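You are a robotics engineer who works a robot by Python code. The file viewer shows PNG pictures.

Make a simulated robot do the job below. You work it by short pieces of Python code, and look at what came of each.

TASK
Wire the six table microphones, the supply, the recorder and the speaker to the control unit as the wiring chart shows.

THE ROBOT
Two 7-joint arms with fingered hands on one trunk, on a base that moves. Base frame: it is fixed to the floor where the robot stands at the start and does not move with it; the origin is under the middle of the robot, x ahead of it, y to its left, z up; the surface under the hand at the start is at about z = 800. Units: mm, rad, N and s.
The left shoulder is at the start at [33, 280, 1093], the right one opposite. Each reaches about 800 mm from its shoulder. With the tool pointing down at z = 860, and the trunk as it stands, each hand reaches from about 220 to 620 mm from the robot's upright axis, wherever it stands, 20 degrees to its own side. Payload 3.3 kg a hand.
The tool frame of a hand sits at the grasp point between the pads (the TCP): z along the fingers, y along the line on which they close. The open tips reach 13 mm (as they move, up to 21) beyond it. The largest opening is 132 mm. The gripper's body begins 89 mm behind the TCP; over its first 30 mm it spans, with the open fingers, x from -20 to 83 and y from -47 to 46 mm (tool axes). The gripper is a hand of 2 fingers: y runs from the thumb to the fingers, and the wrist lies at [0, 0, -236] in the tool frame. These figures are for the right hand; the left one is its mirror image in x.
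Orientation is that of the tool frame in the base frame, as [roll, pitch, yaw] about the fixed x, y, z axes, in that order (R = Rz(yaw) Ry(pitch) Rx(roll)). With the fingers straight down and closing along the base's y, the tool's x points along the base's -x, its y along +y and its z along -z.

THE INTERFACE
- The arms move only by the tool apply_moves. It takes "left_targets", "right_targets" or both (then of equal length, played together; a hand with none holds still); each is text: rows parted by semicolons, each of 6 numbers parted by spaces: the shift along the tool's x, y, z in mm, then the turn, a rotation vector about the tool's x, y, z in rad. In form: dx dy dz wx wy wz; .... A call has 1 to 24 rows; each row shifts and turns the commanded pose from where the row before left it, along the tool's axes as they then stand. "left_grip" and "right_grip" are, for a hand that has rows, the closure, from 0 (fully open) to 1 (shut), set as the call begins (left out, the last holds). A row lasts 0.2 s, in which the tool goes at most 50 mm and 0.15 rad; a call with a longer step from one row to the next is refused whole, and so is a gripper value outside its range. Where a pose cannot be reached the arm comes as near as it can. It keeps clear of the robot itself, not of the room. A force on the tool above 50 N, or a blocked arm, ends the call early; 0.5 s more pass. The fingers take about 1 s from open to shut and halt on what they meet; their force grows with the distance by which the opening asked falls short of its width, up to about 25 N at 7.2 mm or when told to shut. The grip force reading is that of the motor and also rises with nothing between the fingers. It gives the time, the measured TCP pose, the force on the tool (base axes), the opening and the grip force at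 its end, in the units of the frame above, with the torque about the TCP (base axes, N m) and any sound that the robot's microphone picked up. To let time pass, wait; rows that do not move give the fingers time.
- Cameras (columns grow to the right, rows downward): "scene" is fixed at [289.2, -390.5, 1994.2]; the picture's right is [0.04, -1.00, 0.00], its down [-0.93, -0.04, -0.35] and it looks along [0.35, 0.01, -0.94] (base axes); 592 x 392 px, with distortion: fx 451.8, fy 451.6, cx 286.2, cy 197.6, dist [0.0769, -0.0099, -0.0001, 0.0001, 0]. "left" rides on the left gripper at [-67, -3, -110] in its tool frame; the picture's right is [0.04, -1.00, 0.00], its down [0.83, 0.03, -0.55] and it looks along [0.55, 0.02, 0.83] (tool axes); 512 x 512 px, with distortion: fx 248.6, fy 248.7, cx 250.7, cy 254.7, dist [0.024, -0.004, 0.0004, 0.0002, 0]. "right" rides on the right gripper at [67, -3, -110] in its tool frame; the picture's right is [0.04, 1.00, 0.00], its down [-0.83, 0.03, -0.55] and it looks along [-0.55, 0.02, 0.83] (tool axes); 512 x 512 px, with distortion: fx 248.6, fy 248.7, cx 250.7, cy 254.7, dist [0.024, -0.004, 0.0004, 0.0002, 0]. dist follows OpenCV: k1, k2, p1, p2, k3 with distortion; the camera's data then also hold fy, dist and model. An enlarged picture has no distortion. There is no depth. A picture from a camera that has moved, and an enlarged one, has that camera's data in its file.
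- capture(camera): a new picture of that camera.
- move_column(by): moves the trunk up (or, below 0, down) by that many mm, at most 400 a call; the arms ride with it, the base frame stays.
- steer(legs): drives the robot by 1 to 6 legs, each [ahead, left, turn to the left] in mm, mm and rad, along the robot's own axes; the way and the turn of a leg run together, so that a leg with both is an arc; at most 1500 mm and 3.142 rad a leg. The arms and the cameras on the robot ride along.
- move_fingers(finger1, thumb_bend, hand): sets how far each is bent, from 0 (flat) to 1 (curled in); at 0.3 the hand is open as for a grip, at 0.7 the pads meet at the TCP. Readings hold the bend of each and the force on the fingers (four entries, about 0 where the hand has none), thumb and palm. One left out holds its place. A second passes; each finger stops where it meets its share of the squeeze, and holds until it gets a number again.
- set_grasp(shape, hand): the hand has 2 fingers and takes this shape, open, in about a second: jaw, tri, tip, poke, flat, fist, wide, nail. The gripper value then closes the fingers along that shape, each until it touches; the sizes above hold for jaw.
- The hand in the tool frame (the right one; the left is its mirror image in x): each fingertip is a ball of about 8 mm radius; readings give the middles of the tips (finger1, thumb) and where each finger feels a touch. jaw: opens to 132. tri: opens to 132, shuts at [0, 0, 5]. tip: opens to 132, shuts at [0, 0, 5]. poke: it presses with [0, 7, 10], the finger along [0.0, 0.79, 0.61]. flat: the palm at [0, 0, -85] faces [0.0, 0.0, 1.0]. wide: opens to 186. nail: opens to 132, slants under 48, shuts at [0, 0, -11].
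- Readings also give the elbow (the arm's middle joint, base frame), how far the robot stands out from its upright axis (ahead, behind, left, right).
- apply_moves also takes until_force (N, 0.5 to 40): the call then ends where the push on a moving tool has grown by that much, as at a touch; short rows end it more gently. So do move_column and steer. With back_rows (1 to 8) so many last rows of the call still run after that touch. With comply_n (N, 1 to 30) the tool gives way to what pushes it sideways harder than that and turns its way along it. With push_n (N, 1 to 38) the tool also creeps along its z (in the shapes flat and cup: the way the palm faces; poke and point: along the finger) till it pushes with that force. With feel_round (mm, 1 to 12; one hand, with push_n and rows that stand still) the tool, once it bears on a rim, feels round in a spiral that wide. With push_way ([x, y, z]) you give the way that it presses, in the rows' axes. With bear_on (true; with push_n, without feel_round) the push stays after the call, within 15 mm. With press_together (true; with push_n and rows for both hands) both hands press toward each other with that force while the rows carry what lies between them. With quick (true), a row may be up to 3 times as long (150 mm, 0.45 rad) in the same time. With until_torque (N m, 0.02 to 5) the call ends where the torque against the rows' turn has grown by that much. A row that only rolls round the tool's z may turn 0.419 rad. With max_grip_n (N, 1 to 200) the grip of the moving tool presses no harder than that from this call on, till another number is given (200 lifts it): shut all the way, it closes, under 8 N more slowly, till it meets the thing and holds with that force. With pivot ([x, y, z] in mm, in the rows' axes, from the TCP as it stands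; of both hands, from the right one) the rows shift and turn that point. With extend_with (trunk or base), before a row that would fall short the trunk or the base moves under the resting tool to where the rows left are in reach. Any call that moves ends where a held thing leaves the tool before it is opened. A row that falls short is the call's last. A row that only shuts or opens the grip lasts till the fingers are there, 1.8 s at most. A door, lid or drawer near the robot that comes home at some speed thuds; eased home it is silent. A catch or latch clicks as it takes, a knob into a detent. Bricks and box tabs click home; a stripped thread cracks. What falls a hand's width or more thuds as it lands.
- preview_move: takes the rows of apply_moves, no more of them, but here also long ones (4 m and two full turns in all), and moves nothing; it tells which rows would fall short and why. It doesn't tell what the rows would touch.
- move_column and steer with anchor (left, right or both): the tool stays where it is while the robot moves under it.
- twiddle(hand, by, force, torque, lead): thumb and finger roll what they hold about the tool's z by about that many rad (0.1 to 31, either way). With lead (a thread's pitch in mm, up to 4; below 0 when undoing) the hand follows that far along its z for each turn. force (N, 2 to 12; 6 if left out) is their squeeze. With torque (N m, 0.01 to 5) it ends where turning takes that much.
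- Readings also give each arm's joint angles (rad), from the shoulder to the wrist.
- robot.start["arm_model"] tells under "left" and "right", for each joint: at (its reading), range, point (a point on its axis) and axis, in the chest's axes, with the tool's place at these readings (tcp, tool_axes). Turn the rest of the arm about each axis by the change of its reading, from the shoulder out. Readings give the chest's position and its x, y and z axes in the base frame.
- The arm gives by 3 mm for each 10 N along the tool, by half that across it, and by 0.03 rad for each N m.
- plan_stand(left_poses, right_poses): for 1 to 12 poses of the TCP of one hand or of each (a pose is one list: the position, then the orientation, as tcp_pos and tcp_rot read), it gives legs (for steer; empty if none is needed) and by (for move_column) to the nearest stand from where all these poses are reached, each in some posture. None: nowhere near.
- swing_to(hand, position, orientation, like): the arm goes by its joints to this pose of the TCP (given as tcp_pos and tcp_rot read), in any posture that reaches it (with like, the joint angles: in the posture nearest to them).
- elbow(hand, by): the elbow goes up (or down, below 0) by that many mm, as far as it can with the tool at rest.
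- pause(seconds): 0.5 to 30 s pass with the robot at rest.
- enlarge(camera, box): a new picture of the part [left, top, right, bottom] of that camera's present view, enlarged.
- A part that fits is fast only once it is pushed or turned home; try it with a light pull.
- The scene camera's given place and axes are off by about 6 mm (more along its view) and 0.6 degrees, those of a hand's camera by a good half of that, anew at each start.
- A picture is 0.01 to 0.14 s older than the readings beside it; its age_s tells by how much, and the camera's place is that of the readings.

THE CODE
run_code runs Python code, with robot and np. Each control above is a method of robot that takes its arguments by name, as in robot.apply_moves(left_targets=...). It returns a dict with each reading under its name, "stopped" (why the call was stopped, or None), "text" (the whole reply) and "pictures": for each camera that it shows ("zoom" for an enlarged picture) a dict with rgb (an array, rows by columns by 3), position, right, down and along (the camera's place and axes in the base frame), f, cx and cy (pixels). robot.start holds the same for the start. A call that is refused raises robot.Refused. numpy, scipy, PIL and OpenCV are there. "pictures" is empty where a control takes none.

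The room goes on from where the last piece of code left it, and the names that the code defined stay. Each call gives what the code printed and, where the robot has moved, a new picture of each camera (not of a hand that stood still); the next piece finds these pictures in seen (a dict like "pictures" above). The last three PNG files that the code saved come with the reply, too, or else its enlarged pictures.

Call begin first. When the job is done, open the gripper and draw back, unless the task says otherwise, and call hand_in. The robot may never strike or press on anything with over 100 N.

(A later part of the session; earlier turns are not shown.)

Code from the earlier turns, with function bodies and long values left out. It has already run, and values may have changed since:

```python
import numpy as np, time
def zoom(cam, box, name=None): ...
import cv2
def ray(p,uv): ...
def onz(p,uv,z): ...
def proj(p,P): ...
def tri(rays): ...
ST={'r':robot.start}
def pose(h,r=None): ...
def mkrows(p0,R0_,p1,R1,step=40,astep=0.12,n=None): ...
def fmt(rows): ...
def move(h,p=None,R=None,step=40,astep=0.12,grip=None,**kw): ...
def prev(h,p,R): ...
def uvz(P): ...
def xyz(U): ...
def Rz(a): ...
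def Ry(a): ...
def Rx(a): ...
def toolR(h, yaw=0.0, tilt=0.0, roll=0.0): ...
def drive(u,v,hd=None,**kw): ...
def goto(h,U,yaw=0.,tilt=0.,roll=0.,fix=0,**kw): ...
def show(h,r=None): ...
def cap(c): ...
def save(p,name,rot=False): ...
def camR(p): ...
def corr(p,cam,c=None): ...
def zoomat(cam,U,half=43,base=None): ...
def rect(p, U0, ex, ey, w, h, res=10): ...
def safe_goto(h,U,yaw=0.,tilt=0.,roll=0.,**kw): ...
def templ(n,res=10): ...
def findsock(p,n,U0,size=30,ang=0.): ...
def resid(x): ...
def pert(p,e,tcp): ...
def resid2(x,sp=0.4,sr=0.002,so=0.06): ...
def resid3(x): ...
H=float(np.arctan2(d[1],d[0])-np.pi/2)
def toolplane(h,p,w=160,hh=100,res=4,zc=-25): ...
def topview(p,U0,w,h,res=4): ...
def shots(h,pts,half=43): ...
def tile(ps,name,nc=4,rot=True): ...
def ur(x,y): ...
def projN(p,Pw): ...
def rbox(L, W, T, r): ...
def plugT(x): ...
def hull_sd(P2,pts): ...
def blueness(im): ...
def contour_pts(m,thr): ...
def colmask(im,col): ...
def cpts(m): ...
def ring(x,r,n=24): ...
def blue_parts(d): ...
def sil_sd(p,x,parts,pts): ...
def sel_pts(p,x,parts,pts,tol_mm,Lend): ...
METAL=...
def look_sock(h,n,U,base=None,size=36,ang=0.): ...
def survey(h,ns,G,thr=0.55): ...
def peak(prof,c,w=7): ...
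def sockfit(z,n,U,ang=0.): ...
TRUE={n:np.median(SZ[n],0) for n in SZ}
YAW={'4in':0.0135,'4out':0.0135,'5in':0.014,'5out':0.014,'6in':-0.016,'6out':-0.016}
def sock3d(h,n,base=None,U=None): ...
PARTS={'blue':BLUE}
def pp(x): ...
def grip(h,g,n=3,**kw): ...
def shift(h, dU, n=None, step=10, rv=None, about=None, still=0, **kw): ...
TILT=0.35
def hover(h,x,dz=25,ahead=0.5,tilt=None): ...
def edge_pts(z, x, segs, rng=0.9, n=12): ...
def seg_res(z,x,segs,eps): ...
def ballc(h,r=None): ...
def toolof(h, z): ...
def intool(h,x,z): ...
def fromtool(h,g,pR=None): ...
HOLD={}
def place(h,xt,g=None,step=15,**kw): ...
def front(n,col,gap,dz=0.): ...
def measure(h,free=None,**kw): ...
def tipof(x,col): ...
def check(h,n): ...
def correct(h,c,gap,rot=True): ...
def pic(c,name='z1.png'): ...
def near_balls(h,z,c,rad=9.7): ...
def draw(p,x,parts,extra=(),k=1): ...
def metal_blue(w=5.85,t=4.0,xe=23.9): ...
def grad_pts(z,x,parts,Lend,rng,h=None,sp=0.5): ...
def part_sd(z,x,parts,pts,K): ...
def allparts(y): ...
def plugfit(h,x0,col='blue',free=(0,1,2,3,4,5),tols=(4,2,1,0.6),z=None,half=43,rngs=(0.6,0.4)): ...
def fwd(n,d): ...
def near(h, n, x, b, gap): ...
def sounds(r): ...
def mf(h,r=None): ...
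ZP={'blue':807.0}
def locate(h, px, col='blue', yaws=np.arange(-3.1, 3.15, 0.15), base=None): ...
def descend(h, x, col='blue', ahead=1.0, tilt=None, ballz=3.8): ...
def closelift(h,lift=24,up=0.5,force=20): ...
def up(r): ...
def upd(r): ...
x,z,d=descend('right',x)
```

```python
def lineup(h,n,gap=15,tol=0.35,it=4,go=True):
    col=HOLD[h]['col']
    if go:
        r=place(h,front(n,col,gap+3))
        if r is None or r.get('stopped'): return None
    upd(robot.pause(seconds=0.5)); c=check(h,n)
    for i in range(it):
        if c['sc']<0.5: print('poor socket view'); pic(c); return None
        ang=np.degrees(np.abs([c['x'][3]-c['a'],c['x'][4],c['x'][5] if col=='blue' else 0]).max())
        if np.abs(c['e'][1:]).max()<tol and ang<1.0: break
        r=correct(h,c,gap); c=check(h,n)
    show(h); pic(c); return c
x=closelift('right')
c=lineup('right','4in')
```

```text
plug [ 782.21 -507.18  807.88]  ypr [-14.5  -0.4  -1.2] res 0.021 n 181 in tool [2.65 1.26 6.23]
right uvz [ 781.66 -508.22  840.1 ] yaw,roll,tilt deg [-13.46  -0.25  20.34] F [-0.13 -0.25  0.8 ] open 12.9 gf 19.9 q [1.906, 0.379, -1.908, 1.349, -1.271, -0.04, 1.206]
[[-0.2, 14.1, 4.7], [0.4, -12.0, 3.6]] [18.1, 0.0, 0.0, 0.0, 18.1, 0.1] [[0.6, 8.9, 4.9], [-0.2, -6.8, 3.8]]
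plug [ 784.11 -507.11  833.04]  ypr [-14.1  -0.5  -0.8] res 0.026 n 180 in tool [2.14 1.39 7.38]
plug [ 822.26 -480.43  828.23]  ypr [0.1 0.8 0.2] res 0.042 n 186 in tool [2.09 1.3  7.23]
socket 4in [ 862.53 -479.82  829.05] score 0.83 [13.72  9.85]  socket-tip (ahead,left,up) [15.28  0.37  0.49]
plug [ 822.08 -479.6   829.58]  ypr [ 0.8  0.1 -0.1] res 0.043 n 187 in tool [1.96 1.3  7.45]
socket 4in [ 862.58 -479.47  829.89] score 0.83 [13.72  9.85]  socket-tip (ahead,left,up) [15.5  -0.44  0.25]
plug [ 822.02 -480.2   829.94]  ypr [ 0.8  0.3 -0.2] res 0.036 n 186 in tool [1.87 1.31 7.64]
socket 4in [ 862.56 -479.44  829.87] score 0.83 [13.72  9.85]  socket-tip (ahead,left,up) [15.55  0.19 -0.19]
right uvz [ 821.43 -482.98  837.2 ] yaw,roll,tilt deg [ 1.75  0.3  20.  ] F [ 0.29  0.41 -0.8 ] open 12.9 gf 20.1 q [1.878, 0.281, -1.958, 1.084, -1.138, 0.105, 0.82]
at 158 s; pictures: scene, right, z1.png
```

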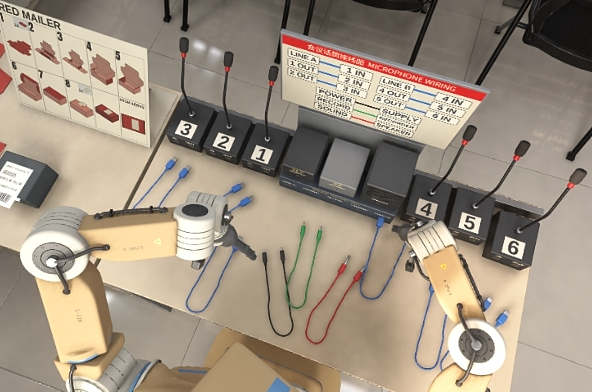

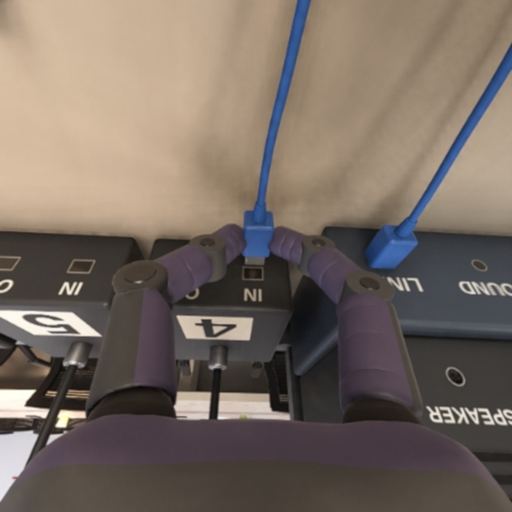

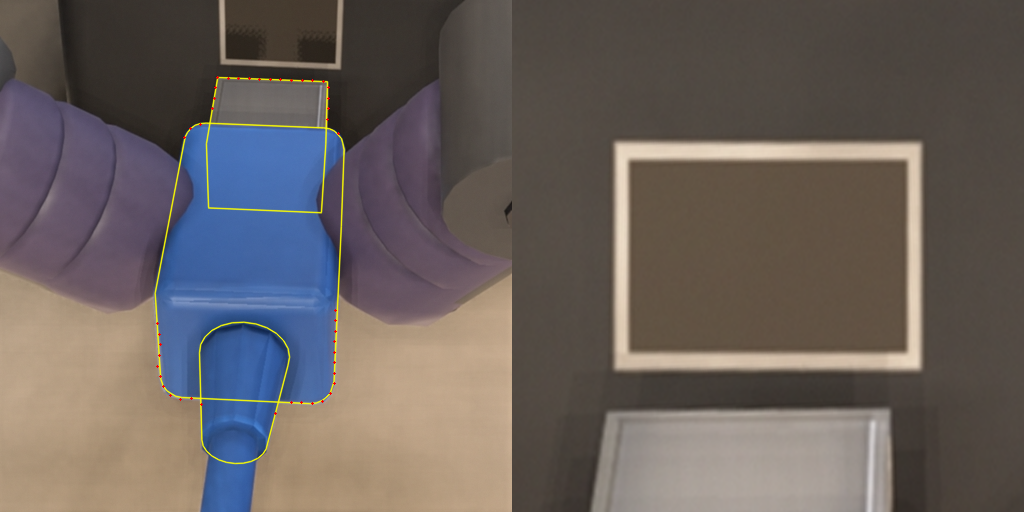

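```python
def near(h,n,x,b,gap):
    col=HOLD[h]['col']; a=YAW.get(n,0.); T=tipof(x,col)+fwd(n,gap); z=corr(zoomat(h,T,base=b),h)
    ex=np.array([np.sin(a),-np.cos(a),0]); ey=np.array([0,0,-1.]); res=20
    im=rect(z,T,ex,ey,24,24,res); g=im.astype(np.float32).mean(2); c0=(g.shape[0]-1)/2
    py=g[:,int(c0-4*res):int(c0+4*res)].mean(1); t=peak(py,c0-5.4*res,26)
    if not np.isfinite(t): return None,im
    px=g[int(t+0.7*res):int(t+1.5*res)].mean(0); l,r_=peak(px,c0-7.2*res,26),peak(px,c0+7.2*res,26)
    dx=((l+r_)/2-c0)/res; dy=(t-c0)/res+TRUE['lineA'][1]/2; w=(r_-l)/res; k=TRUE['lineA'][0]/w
    o=uvz(z['position']); U=o+(T+dx*ex+dy*ey-o)*k; e=Rz(-a)@(U-tipof(x,col))
    print('near: on plane (left,up)',round(-dx,2),round(-dy,2),'width',round(w,2),' by size',e)
    if not np.isfinite(e).all() or abs(e[0]-gap)>2: return None,im
    return np.array([(e[0]+gap)/2,e[1],(e[2]-dy)/2]),im
DEPTH={'blue':12.}
def approach(h,c,gap=3.):
    n=c['n']; p,R=pose(h); t=prev(h,p+xyz(fwd(n,c['e'][0]+DEPTH[c['col']]+6)),R)
    if not t.startswith('every row'): print('NOT REACHABLE',t); return None
    r=shift(h,Rz(c['a'])@(c['e']-[gap,0,0]),step=3,still=3)
    for i in range(3):
        x,z,b=measure(h); e,im=near(h,n,x,b,gap)
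        save(np.hstack([draw(z,x,PARTS[c['col']],[METAL[c['col']]]),cv2.resize(im,(512,512))]),'z1.png')
        if e is None or np.abs(e[1:]).max()<0.45: return e
        shift(h,Rz(c['a'])@[0,e[1],e[2]],n=1,still=3)
    return e
def pushin(h,n,e):
    col=HOLD[h]['col']; u0=uvz(pose(h)[0])[0]; heard=[]
    r=shift(h,Rz(YAW.get(n,0.))@[e[0]+DEPTH[col]+2,0,0],step=1,until_force=6); heard.append(r.get('heard'))
    d=uvz(pose(h)[0])[0]-u0-e[0]; print('depth about %.1f'%d,'F',mf(h))
    if d<3: return False
    if not any(heard):
        r=shift(h,fwd(n,max(DEPTH[col]-d,0)+5),step=0.7,until_force=14); heard.append(r.get('heard'))
    r=upd(robot.pause(seconds=0.5)); heard.append(r.get('heard')); d=uvz(pose(h)[0])[0]-u0-e[0]; print('depth about %.1f'%d,'F',mf(h),heard)
    return any(heard)
def release(h,n,g=0.79,pull=True):
    if pull:
        u0=uvz(pose(h)[0])[0]
        for i in range(12):
            r=shift(h,fwd(n,-1.2 if mf(h)[0]<-5 else -0.6),n=1,still=3)
            if mf(h)[0]>1.2: break
        print('pull',mf(h),'moved %.1f'%(uvz(pose(h)[0])[0]-u0))
        r=shift(h,fwd(n,2.5),n=2,still=3); print('repush',mf(h))
    z=zoomat(h,ballc(h)); r=grip(h,g,n=4)
    r=shift(h,[-12,0,28],step=8); return z
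e=approach('right',c)
if e is not None and np.abs(e[1:]).max()<0.8:
    ok=pushin('right','4in',e); save(zoomat('right',ballc('right')),'z2.png',True)
```

```text
plug [ 836.19 -479.55  829.05]  ypr [ 0.8  0.1 -0.3] res 0.015 n 184 in tool [2.42 1.1  6.86]
near: on plane (left,up) -0.61 -0.35 width 13.78  by size [ 2.47 -0.64  0.02]
plug [ 835.38 -480.03  829.69]  ypr [ 0.8  0.1 -0.2] res 0.018 n 182 in tool [2.44 1.11 6.82]
near: on plane (left,up) -0.06 0.18 width 13.74  by size [ 2.82 -0.07  0.31]
STOPPED: stopped in row 14 (right hand): the force on the tool changed by as much as was asked; the
depth about 6.8 F [-2.08  1.22  0.7 ]
HEARD: snap
depth about 14.2 F [-13.82  -0.53   2.6 ] [None, 'snap', None]
at 167 s; pictures: scene, right, z1.png, z2.png
```

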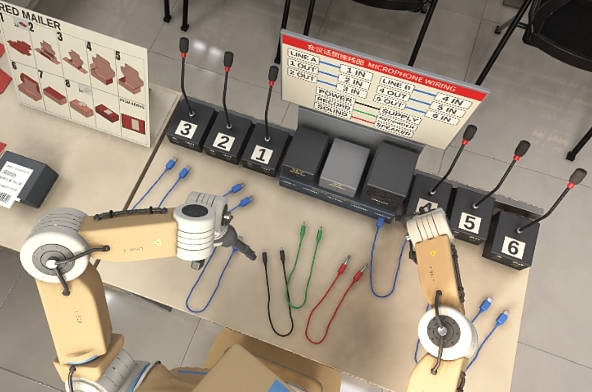

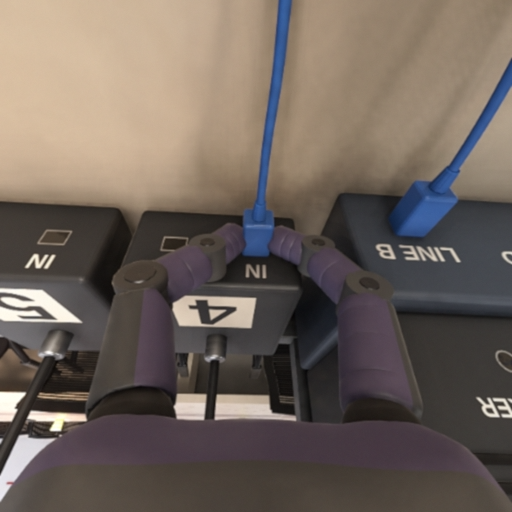

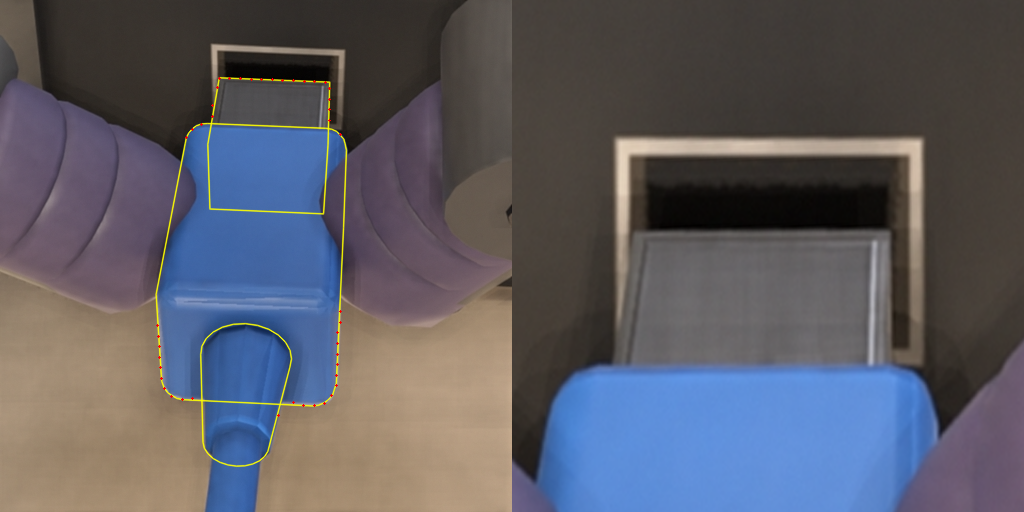

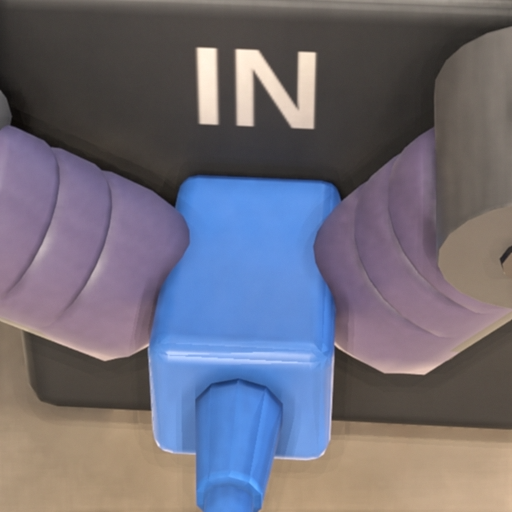

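```python
z=release('right','4in')
r=safe_goto('right',[740,-520,880],0,TILT)
r=drive(243,-320)
r=safe_goto('right',[715,-583,850],0,TILT); r=upd(robot.pause(seconds=0.5))
x,z=locate('right',[714.5,-582.4,809],yaws=np.arange(-0.6,0.6,0.15))
r=hover('right',x); r=upd(robot.pause(seconds=0.5))
x,z,d=descend('right',x)
save(draw(z,x,PARTS['blue'],[METAL['blue']]),'z1.png')
```

```text
pull [ 1.88 -0.45  0.77] moved -1.8
repush [-4.45 -2.93  2.06]
robot at [ 242.45 -319.67] -0.311
located [ 715.37 -583.36  805.4 ]  ypr [1.2 0.  0. ] score 0.73 res 0.022 n 351
 plug [ 715.38 -581.58  806.06]  ypr [1.2 0.  0. ] res 0.037 n 351 to go [ 0.05  2.33 -7.88] dyaw 0.2
 plug [ 715.46 -583.24  807.57]  ypr [1.1 0.  0. ] res 0.050 n 341 to go [ -0.28  -0.54 -11.12] dyaw 0.1
STOPPED: stopped in row 8 (right hand): the force on the tool changed by as much as was asked; the 
 tips from plug middle (ahead,left,up) [3.14 1.19 3.45] touch [[5.0, 20.5, 13.5], None]
at 190 s; pictures: scene, right, left, z1.png
```

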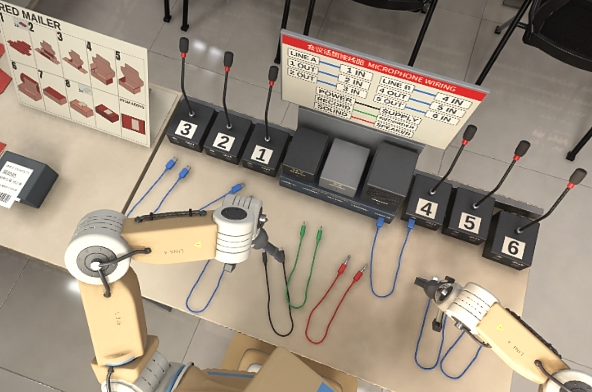

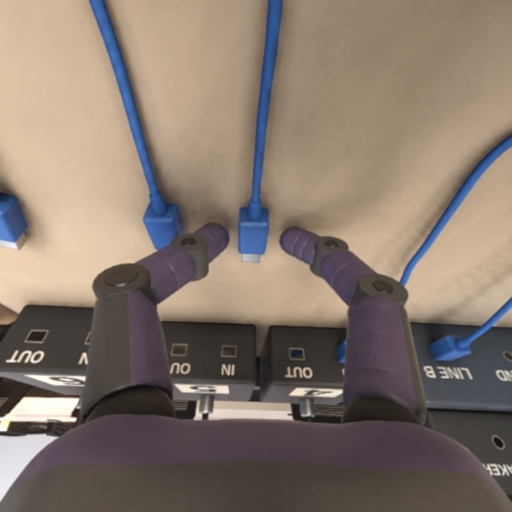

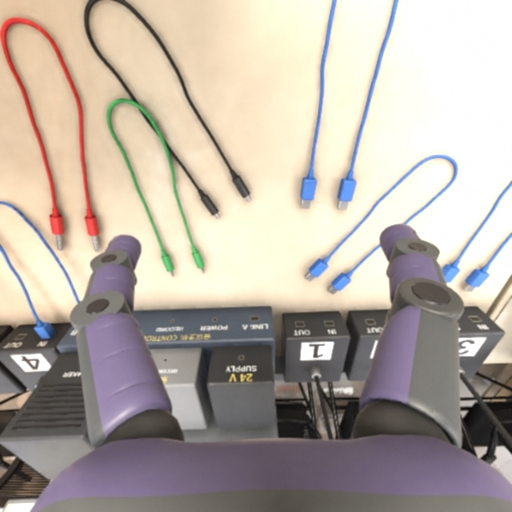

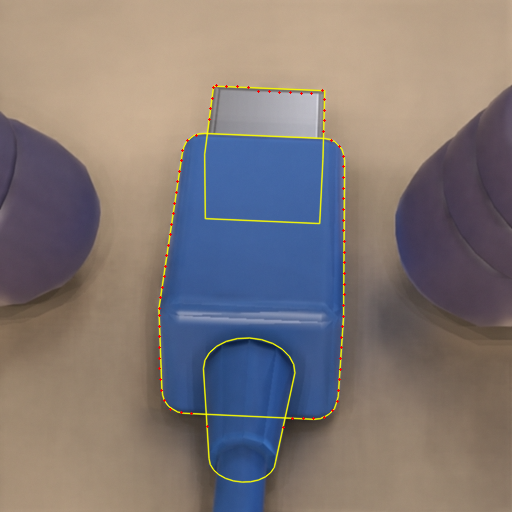

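```python
def trim(h,x,d,col='blue',ahead=0.3,tol=1.6):
    for i in range(2):
        if abs(d[0]-ahead)<tol and abs(d[1])<2.6: break
        shift(h,[0,0,2.5],n=1); shift(h,Rz(x[3])@[ahead-d[0],-d[1],0],n=1,still=2)
        r=shift(h,[0,0,-6],step=0.7,until_force=2.5)
        z=corr(zoomat(h,x[:3]),h); x,e,n,z=plugfit(h,x,col,free=(0,1,2,3),z=z,tols=(3,2,1,0.6))
        p,R=toolof(h,z); t=np.array(ST['r'][h+'_fingertips']).mean(0); B=uvz(p+R@np.array([0,t[1],t[2]]))
        d=Rz(-x[3])@(B-x[:3]); print(' tips from plug middle (ahead,left,up)',d)
        HOLD[h]=dict(col=col,g=intool(h,x,z))
    return x,d
x,d=trim('right',x,d)
x=closelift('right')
c=lineup('right','4out')
```

```text
STOPPED: stopped in row 8 (right hand): the force on the tool changed by as much as was asked; the 
 tips from plug middle (ahead,left,up) [-0.62 -0.91  3.78]
plug [ 713.62 -584.43  807.67]  ypr [ 1.1 -0.7  0.1] res 0.027 n 185 in tool [ 1.25 -0.24  6.71]
right uvz [ 713.44 -582.68  838.4 ] yaw,roll,tilt deg [ 1.42 -0.14 19.77] F [-0.23 -0.6   0.3 ] open 12.8 gf 19.8 q [1.998, 0.661, -1.941, 1.916, -1.218, -0.108, 1.21]
[[0.9, 12.7, 4.8], [-0.2, -13.8, 4.3]] [18.1, 0.0, 0.1, 0.0, 18.3, 0.1] [[0.0, 7.7, 4.1], [0.0, -7.5, 4.1]]
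plug [ 714.74 -582.76  829.29]  ypr [ 1.3 -0.   0.1] res 0.020 n 186 in tool [ 0.73 -0.19  7.64]
plug [ 820.35 -527.97  830.82]  ypr [ 0.6  0.3 -0.8] res 0.021 n 185 in tool [ 0.72 -0.2   7.49]
socket 4out [ 865.   -527.58  830.04] score 0.83 [13.72  9.85]  socket-tip (ahead,left,up) [19.65 -0.14 -0.91]
plug [ 824.93 -527.86  829.53]  ypr [ 0.5 -0.1  0.1] res 0.018 n 185 in tool [ 0.77 -0.19  7.41]
socket 4out [ 864.58 -527.68  829.43] score 0.82 [13.73  9.84]  socket-tip (ahead,left,up) [14.66 -0.25 -0.03]
right uvz [ 823.53 -528.53  836.6 ] yaw,roll,tilt deg [ 0.93  0.57 19.71] F [-0.43  1.02 -1.1 ] open 12.8 gf 19.5 q [1.894, 0.288, -1.957, 1.192, -1.145, 0.077, 0.927]
at 201 s; pictures: scene, right, z1.png
```

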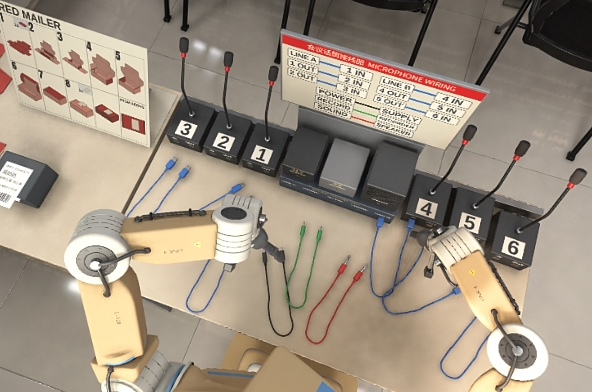

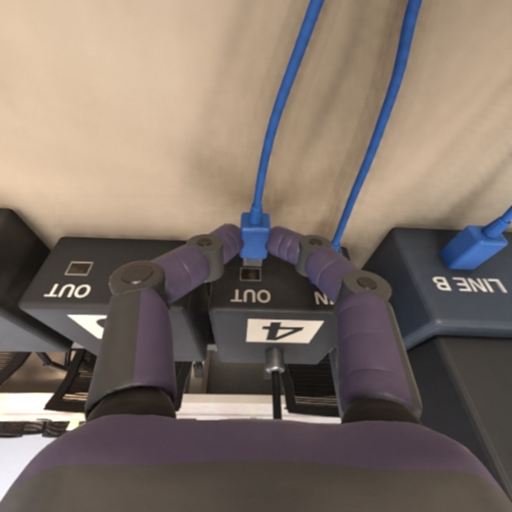

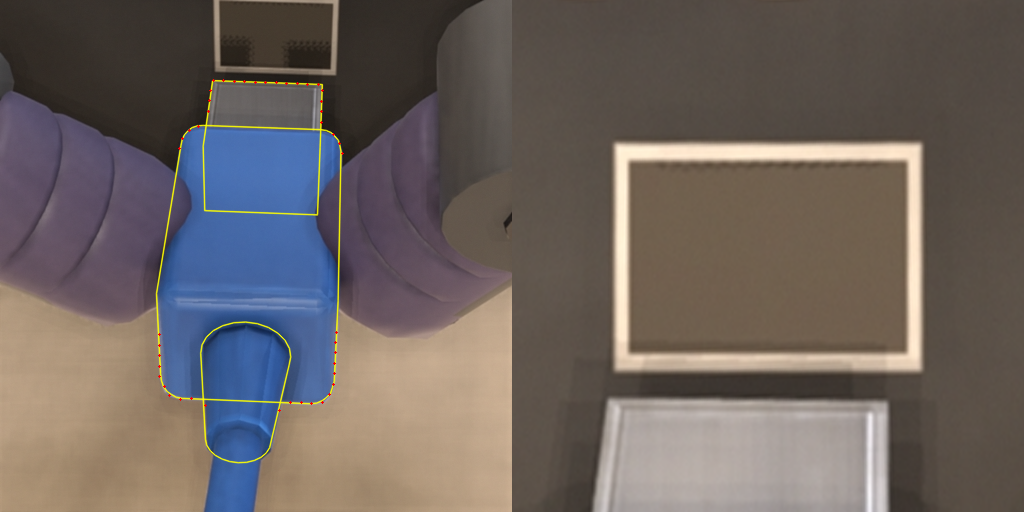

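```python
def finish(h,c):
    n=c['n']; e=approach(h,c)
    if e is None or np.abs(e[1:]).max()>0.8: print('not aligned',e); return False
    ok=pushin(h,n,e)
    if not ok: save(zoomat(h,ballc(h)),'z2.png',True); return False
    z=release(h,n); save(z,'z2.png',True); return True
ok=finish('right',c)
if ok:
    r=safe_goto('right',[740,-640,880],-0.4,TILT); r=upd(robot.pause(seconds=0.5))
```

```text
plug [ 835.33 -526.71  829.3 ]  ypr [ 0.4 -0.1 -0.3] res 0.021 n 178 in tool [ 1.09 -0.06  7.05]
near: on plane (left,up) -0.05 0.73 width 13.66  by size [ 3.64 -0.03  0.29]
plug [ 836.97 -529.03  830.8 ]  ypr [ 0.2 -0.  -0.3] res 0.017 n 177 in tool [ 1.07 -0.08  7.09]
near: on plane (left,up) nan -0.54 width nan  by size [nan nan nan]
not aligned None
at 203 s; pictures: scene, right, z1.png
```

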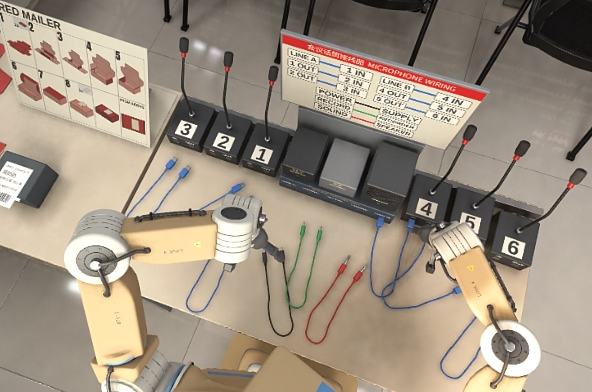

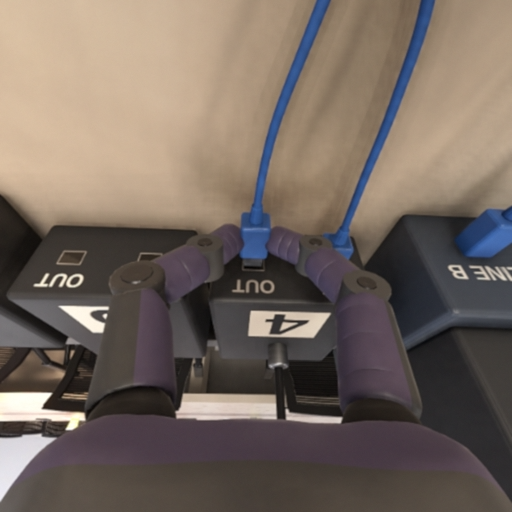

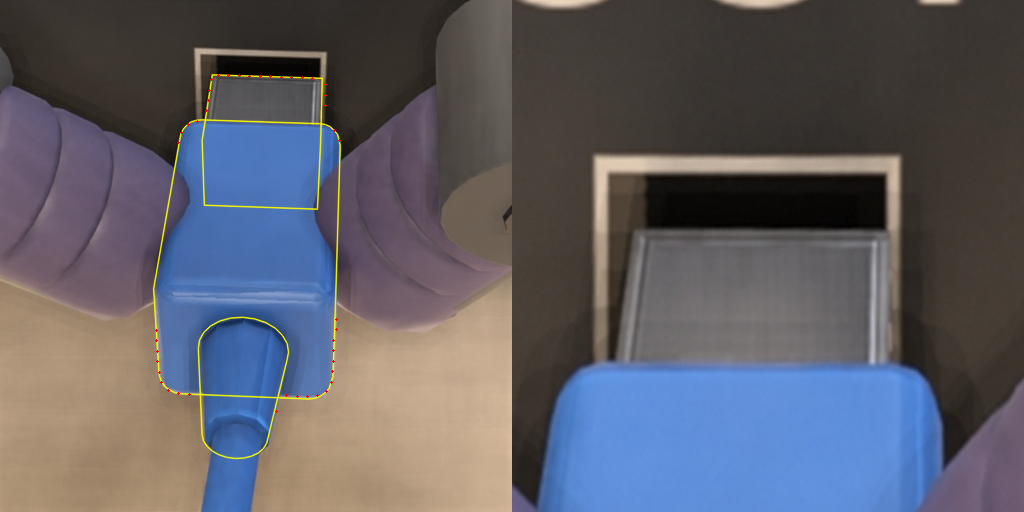

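```python
def near(h,n,x,b,gap):
    col=HOLD[h]['col']; a=YAW.get(n,0.); T=tipof(x,col)+fwd(n,gap); z=corr(zoomat(h,T,base=b),h)
    ex=np.array([np.sin(a),-np.cos(a),0]); ey=np.array([0,0,-1.]); res=20
    im=rect(z,T,ex,ey,24,24,res); g=im.astype(np.float32).mean(2); c0=(g.shape[0]-1)/2
    py=g[:,int(c0-4*res):int(c0+4*res)].mean(1); i0=int(c0-7.5*res); rs=py[i0:int(c0-3*res)]
    ridge=[rs[i]-max(py[i0+i-15],py[i0+i+15]) for i in range(len(rs))]; t=peak(py,i0+np.argmax(ridge),17)
    if not np.isfinite(t): return None,im
    px=g[int(t+0.65*res):int(t+1.3*res)].mean(0); hw=int(round(6.86*res))
    cc=max(range(int(c0-3*res),int(c0+3*res)),key=lambda k:px[k-hw-3:k-hw+4].mean()+px[k+hw-3:k+hw+4].mean())
    l,r_=peak(px,cc-hw,16),peak(px,cc+hw,16)
    dx=((l+r_)/2-c0)/res; dy=(t-c0)/res+TRUE['lineA'][1]/2; w=(r_-l)/res; k=TRUE['lineA'][0]/w
    o=uvz(z['position']); U=o+(T+dx*ex+dy*ey-o)*k; e=Rz(-a)@(U-tipof(x,col))
    print('near: on plane (left,up)',round(-dx,2),round(-dy,2),'width',round(w,2),' by size',e)
    if not np.isfinite(e).all() or abs(e[0]-gap)>2.5: return None,im
    return np.array([0.7*e[0]+0.3*gap,e[1],0.7*e[2]-0.3*dy]),im
def nearloop(h,n,gap=3.,tol=0.6):
    col=HOLD[h]['col']
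    for i in range(4):
        x,z,b=measure(h); e,im=near(h,n,x,b,gap)
        save(np.hstack([draw(z,x,PARTS[col],[METAL[col]]),cv2.resize(im,(512,512))]),'z1.png')
        if e is None or np.abs(e[1:]).max()<tol or i==3: return e
        shift(h,Rz(YAW.get(n,0.))@[0,0.8*e[1],0.8*e[2]],n=1,still=3)
def approach(h,c,gap=3.):
    n=c['n']; p,R=pose(h); t=prev(h,p+xyz(fwd(n,c['e'][0]+DEPTH[c['col']]+6)),R)
    if not t.startswith('every row'): print('NOT REACHABLE',t); return None
    r=shift(h,Rz(c['a'])@(c['e']-[gap,0,0]),step=3,still=3)
    return nearloop(h,n,gap)
e=nearloop('right','4out')
if e is not None and np.abs(e[1:]).max()<0.8:
    ok=pushin('right','4out',e); save(zoomat('right',ballc('right')),'z2.png',True)
    if ok:
        release('right','4out'); r=safe_goto('right',[740,-640,880],-0.4,TILT); r=upd(robot.pause(seconds=0.5))
```

```text
plug [ 836.98 -529.03  830.77]  ypr [ 0.2  0.  -0.3] res 0.012 n 169 in tool [ 1.07 -0.07  7.12]
near: on plane (left,up) 0.95 -0.66 width 13.7  by size [ 3.21  0.96 -0.81]
plug [ 837.48 -529.    829.18]  ypr [ 0.3  0.1 -0.2] res 0.017 n 179 in tool [ 1.04 -0.07  7.17]
near: on plane (left,up) 0.76 -0.47 width 13.78  by size [ 2.41  0.74 -0.06]
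plug [ 837.9  -526.29  829.43]  ypr [ 0.2 -0.  -0.3] res 0.019 n 179 in tool [ 1.04 -0.06  7.16]
near: on plane (left,up) -0.54 -0.35 width 13.76  by size [ 2.59 -0.55 -0.07]
STOPPED: stopped in row 12 (right hand): the force on the tool changed by as much as was asked; the
depth about 4.5 F [-2.5  -0.39  1.9 ]
STOPPED: stopped in row 18 (right hand): the force on the tool changed by as much as was asked; the
HEARD: snap
depth about 10.6 F [-6.29 -1.55  1.75] [None, 'snap', None]
pull [ 3.44 -1.32  0.75] moved 0.7
repush [-2.31 -2.04 -0.23]
at 224 s; pictures: scene, right, z1.png, z2.png
```

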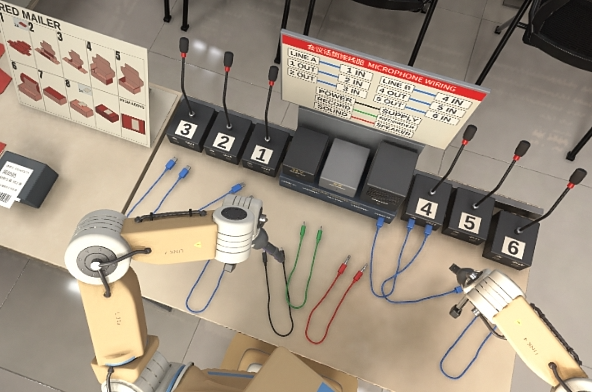

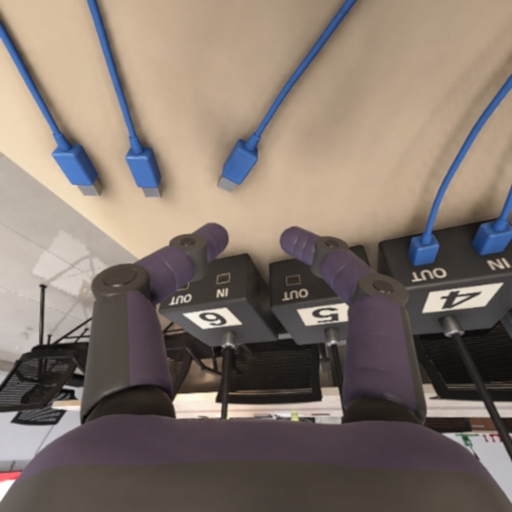

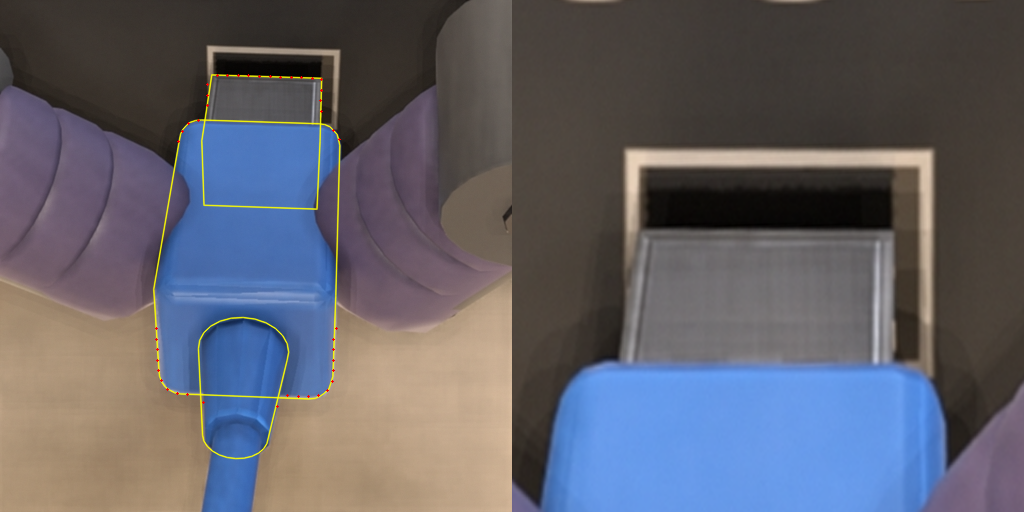

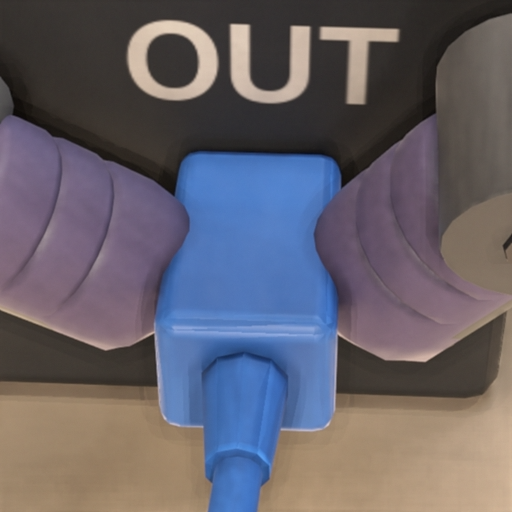

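```python
def pick(h,px,col='blue',yaws=np.arange(-3.1,3.15,0.15)):
    x,z=locate(h,px,col,yaws)
    r=hover(h,x,dz=45)
    if r is None or r.get('stopped'): return None
    r=hover(h,x); r=upd(robot.pause(seconds=0.5))
    o=descend(h,x,col,ahead=0.3)
    if o is None: return None
    x,z,d=o
    x,d=trim(h,x,d,col)
    if d[2]>5 or abs(d[1])>3.5: print('odd',d); save(draw(z,x,PARTS[col],[METAL[col]]),'z1.png'); return None
    return closelift(h)
x=pick('right',(240,162),yaws=np.arange(-1.5,0,0.15))
if x is not None: c=lineup('right','5in',tol=0.6)
```

```text
located [ 733.52 -649.95  806.46]  ypr [-51.9   0.    0. ] score 0.78 res 0.025 n 373
 plug [ 734.87 -649.18  806.21]  ypr [-51.7   0.    0. ] res 0.047 n 347 to go [ 0.89  0.37 -9.34] dyaw 0.1
 plug [ 733.8  -649.29  806.04]  ypr [-51.7   0.    0. ] res 0.046 n 339 to go [ -0.6    0.33 -11.1 ] dyaw 0.1
STOPPED: stopped in row 8 (right hand): the force on the tool changed by as much as was asked; the 
 tips from plug middle (ahead,left,up) [-0.06  0.69  3.82] touch [[4.9, 21.6, 14.0], None]
plug [ 733.32 -650.32  808.29]  ypr [-51.9  -0.6  -0.1] res 0.027 n 181 in tool [ 1.54 -0.54  6.49]
right uvz [ 733.77 -646.31  839.  ] yaw,roll,tilt deg [-51.79  -0.25  20.  ] F [0.26 0.5  0.4 ] open 13.7 gf 20.7 q [2.079, 0.431, -2.187, 1.606, -1.295, 0.068, 2.004]
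[[-0.7, 12.1, 3.9], [-0.6, -14.1, 4.1]] [18.0, 0.1, 0.1, 0.0, 17.9, 0.1] [[0.6, 6.8, 4.1], [-0.3, -9.0, 3.9]]
plug [ 734.36 -647.61  830.45]  ypr [-51.8   0.2   0.1] res 0.007 n 185 in tool [ 0.96 -0.51  7.59]
plug [ 820.18 -596.81  829.03]  ypr [ 0.9  0.3 -0.4] res 0.021 n 184 in tool [ 0.92 -0.51  7.52]
socket 5in [ 863.74 -594.21  829.  ] score 0.83 [13.72  9.85]  socket-tip (ahead,left,up) [18.59  1.93 -0.17]
plug [ 825.72 -595.21  829.25]  ypr [ 0.9  2.5 -0.3] res 0.026 n 187 in tool [ 0.69 -0.52  7.67]
socket 5in [ 865.21 -594.78  829.05] score 0.81 [13.73  9.84]  socket-tip (ahead,left,up) [14.51 -0.16 -1.29]
plug [ 825.16 -595.02  830.04]  ypr [ 1.  -2.6  0.2] res 0.020 n 188 in tool [ 0.9  -0.52  7.57]
socket 5in [ 865.43 -594.1   829.47] score 0.83 [13.72  9.85]  socket-tip (ahead,left,up) [15.3   0.28  0.58]
plug [ 824.81 -594.92  828.77]  ypr [ 0.6  0.  -0. ] res 0.020 n 188 in tool [ 0.9  -0.53  7.58]
socket 5in [ 864.26 -594.93  829.38] score 0.82 [13.73  9.84]  socket-tip (ahead,left,up) [14.45 -0.47  0.6 ]
right uvz [ 823.29 -594.5   836.8 ] yaw,roll,tilt deg [ 0.95  0.3  20.  ] F [ 0.38 -0.19  0.1 ] open 13.7 gf 20.2 q [2.007, 0.412, -2.204, 1.299, -0.958, 0.182, 0.929]
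at 241 s; pictures: scene, right, z1.png
```

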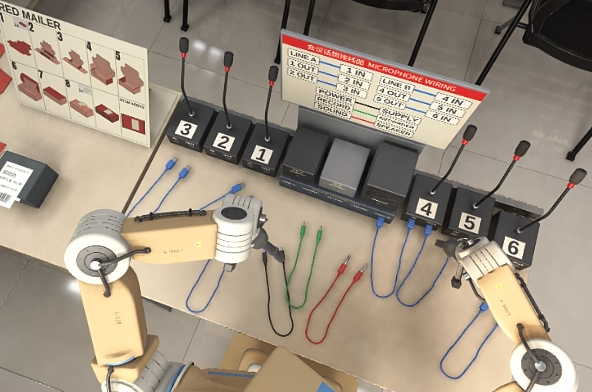

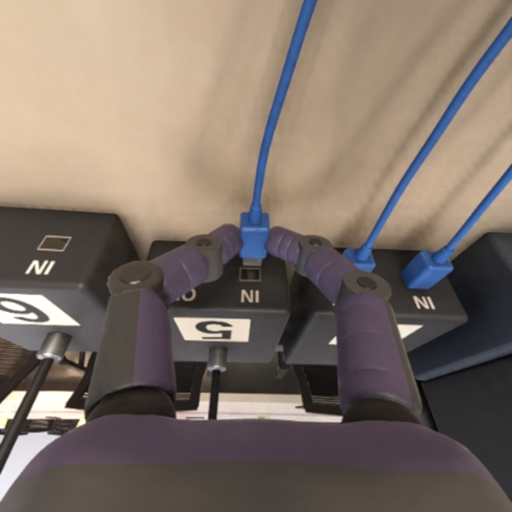

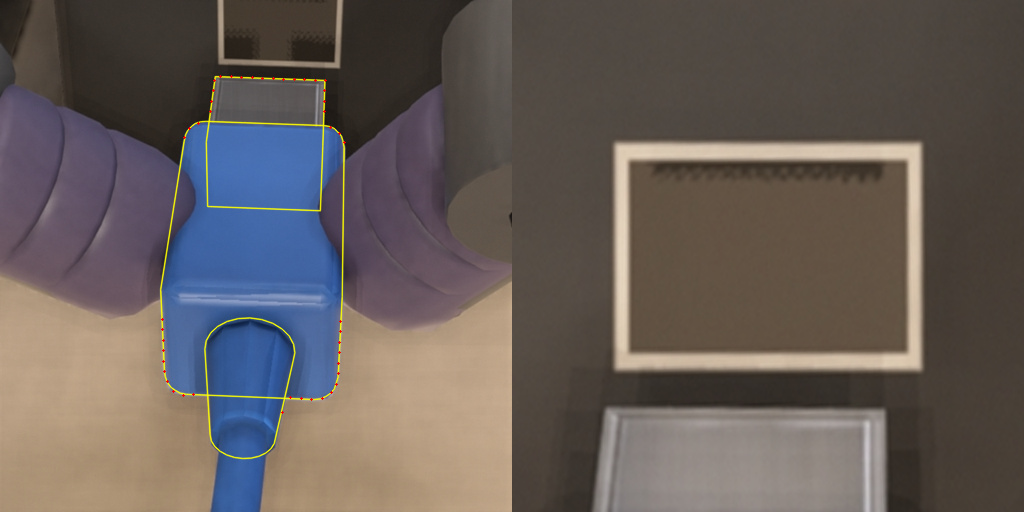

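```python
ok=finish('right',c)
if ok:
    r=safe_goto('right',[750,-660,890],0,TILT)
    r=safe_goto('right',[680,-720,930],0,0.1); r=upd(robot.pause(seconds=0.5))
    def grid(im,U0,res,stepmm=50):
        im=im.copy(); h_,w_=im.shape[:2]
        for v in range(-1000,500,stepmm):
            X_=int(w_/2-(v-U0[1])*res)
            if 0<=X_<w_: cv2.line(im,(X_,0),(X_,h_),(0,160,160),1); cv2.putText(im,str(v),(X_+2,12),0,0.4,(255,0,255),1)
        for u in range(300,1100,stepmm):
            Y_=int(h_/2-(u-U0[0])*res)
            if 0<=Y_<h_: cv2.line(im,(0,Y_),(w_,Y_),(0,160,160),1); cv2.putText(im,str(u),(2,Y_-2),0,0.4,(255,0,255),1)
        return im
    def plan(h,U0,w=400,hh=400,res=2): return grid(topview(corr(cap(h),h),U0,w,hh,res),U0,res)
    save(plan('right',[680,-680,803]),'z3.png')
```

```text
plug [ 835.47 -594.1   830.99]  ypr [ 0.5  0.  -0.4] res 0.028 n 185 in tool [ 0.95 -0.51  7.5 ]
near: on plane (left,up) -0.75 0.08 width 13.57  by size [ 4.47 -0.71 -0.93]
plug [ 835.02 -594.64  830.61]  ypr [ 0.8 -0.  -0.1] res 0.032 n 180 in tool [ 0.95 -0.52  7.5 ]
near: on plane (left,up) -0.18 0.35 width 13.62  by size [ 3.98 -0.14 -0.32]
STOPPED: stopped in row 14 (right hand): the force on the tool changed by as much as was asked; the
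depth about 7.3 F [-3.39 -0.57  1.2 ]
HEARD: snap
depth about 13.8 F [-10.83  -0.13   2.6 ] [None, 'snap', None]
pull [ 3.41 -0.15 -1.44] moved -2.3
repush [-0.21 -0.77  0.93]
at 263 s; pictures: scene, right, z1.png, z2.png, z3.png
```

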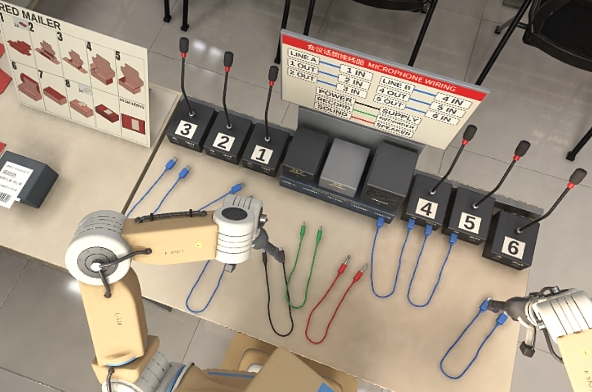

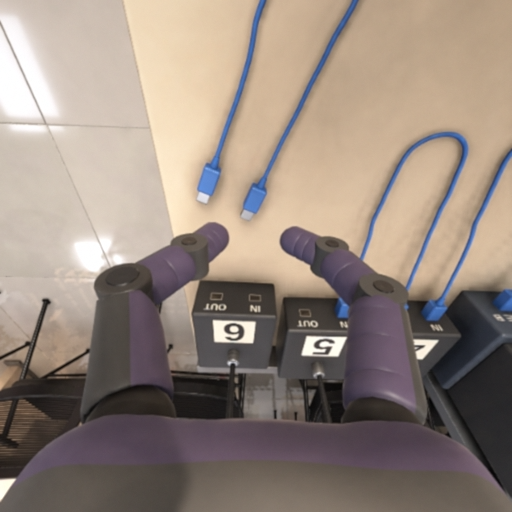

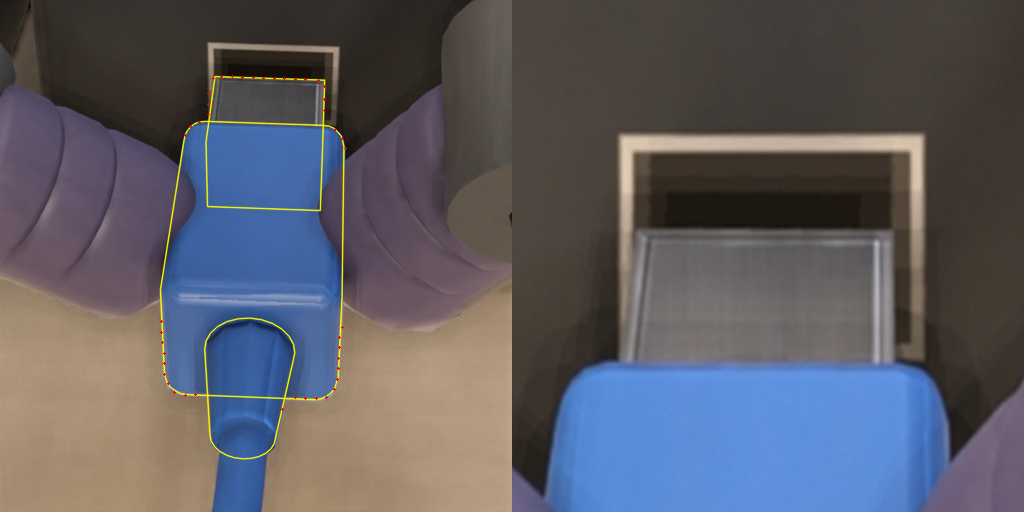

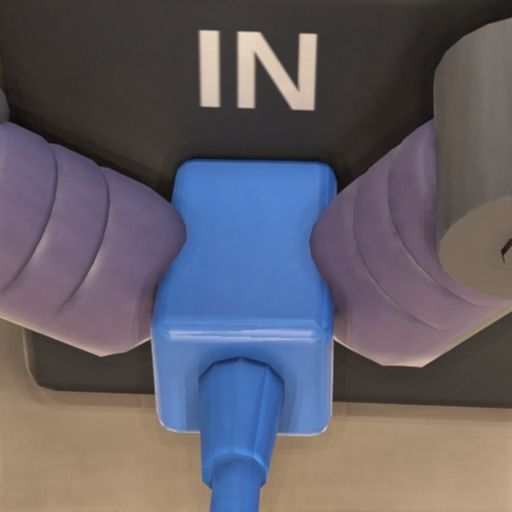

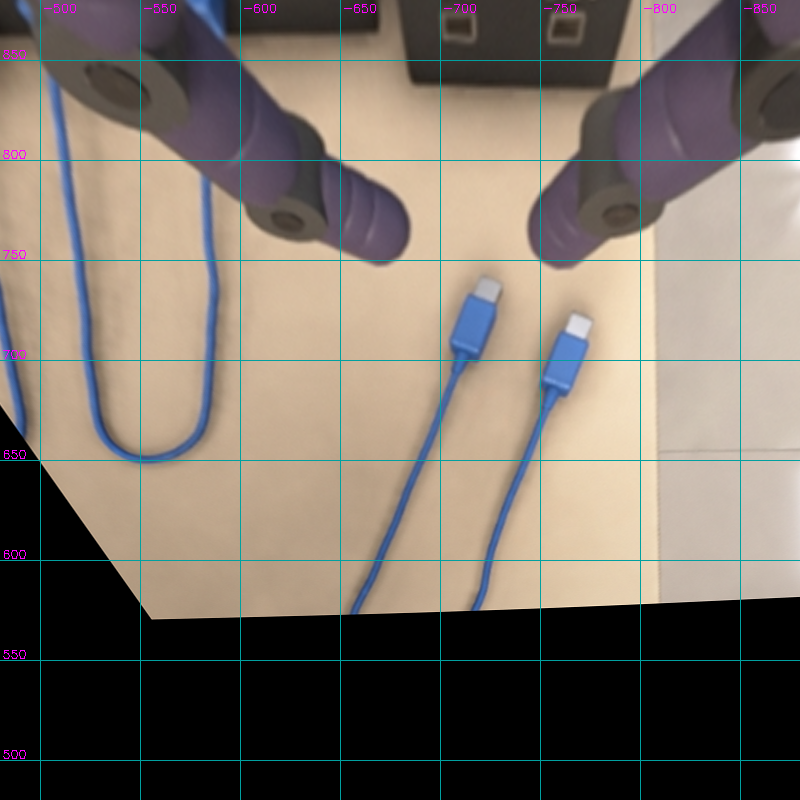

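```python
x=pick('right',[716,-717,809],yaws=np.arange(-0.9,0.2,0.15))
if x is not None:
    r=place('right',[700,-650,832,-0.2,0,0]); r=upd(robot.pause(seconds=0.5)); save(zoom('scene',[390,230,560,392]),'z2.png')
    r=place('right',[755,-643,832,-0.05,0,0]); r=upd(robot.pause(seconds=0.5)); save(zoom('scene',[390,230,560,392]),'z3.png')
```

```text
located [ 714.27 -716.34  805.15]  ypr [-21.9   0.    0. ] score 0.66 res 0.060 n 348
 plug [ 715.29 -716.02  808.06]  ypr [-21.8   0.    0. ] res 0.041 n 337 to go [ 0.44  0.95 -8.5 ] dyaw 0.4
 plug [ 715.96 -715.75  807.09]  ypr [-21.8   0.    0. ] res 0.034 n 329 to go [  1.17   0.31 -10.73] dyaw -0.1
STOPPED: stopped in row 7 (right hand): the force on the tool changed by as much as was asked; the 
 tips from plug middle (ahead,left,up) [2.22 1.12 3.54] touch None
STOPPED: stopped in row 7 (right hand): the force on the tool changed by as much as was asked; the 
 tips from plug middle (ahead,left,up) [-0.56 -0.6   3.43]
plug [ 714.96 -714.08  807.01]  ypr [-21.7  -0.8  -0.5] res 0.025 n 187 in tool [1.13 1.9  7.05]
right uvz [ 713.34 -717.43  838.2 ] yaw,roll,tilt deg [-21.69  -0.19  19.77] F [ 0.32 -0.   -0.4 ] open 12.8 gf 8.9 q [2.114, 0.876, -2.115, 1.836, -1.239, -0.093, 1.293]
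[[-0.2, 14.3, 5.0], [0.1, -12.7, 3.9]] [8.1, 0.0, 0.0, 0.2, 8.0, 0.0] [[-0.1, 9.7, 5.0], [-0.4, -6.1, 4.5]]
plug [ 715.28 -714.79  830.75]  ypr [-21.6   0.1  -0.4] res 0.012 n 183 in tool [0.72 1.89 7.79]
at 280 s; pictures: scene, right, z1.png, z2.png, z3.png
```

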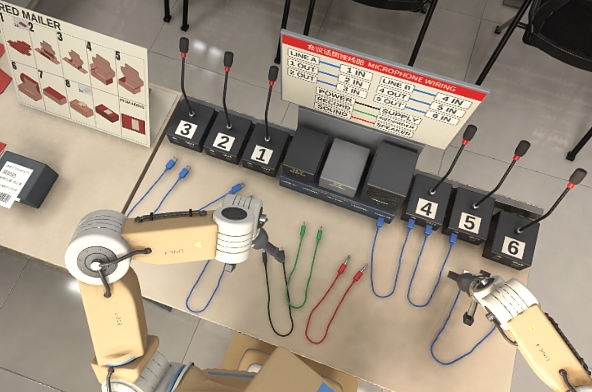

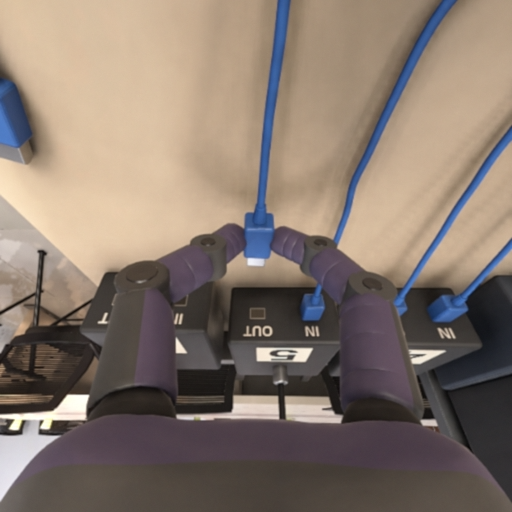

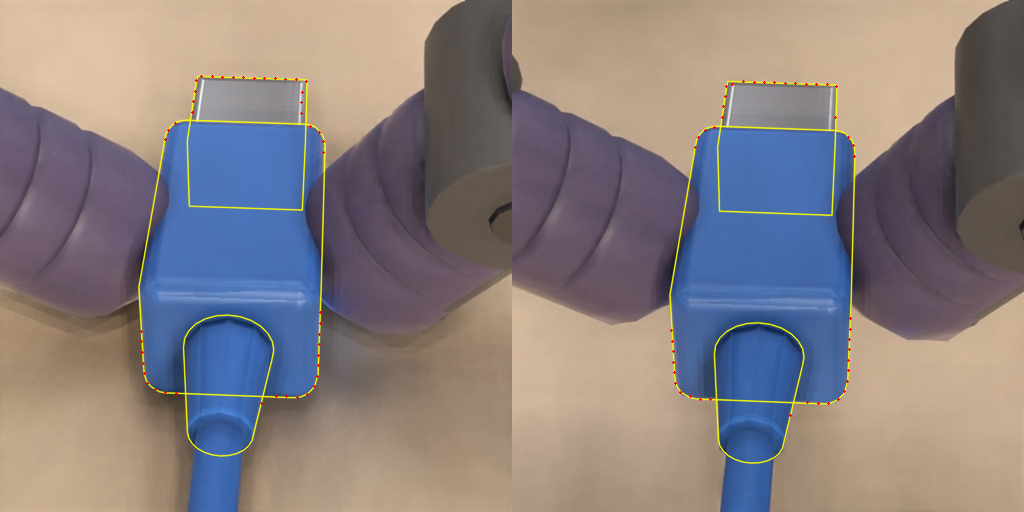

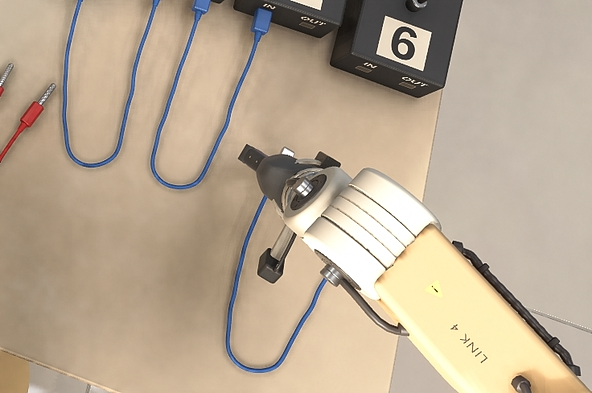

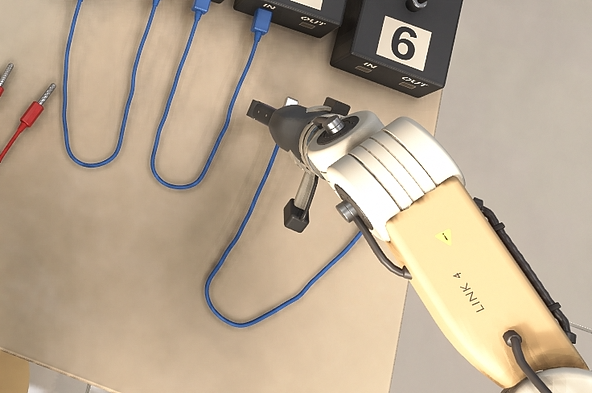

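```python
bc=corr(cap('right'),'right'); print('tip corner',uvz(onz(bc,(25,164),811)),'body',uvz(onz(bc,(12,84),814)))
r=place('right',[780,-643,831,0,0,0]); r=upd(robot.pause(seconds=0.5))
save(plan('right',[760,-720,807],240,200,3),'z1.png'); save(zoom('scene',[390,230,560,392]),'z2.png')
```

```text
tip corner [ 721.58 -765.39  811.  ] body [ 684.43 -740.89  814.  ]
at 282 s; pictures: scene, right, z1.png, z2.png
```

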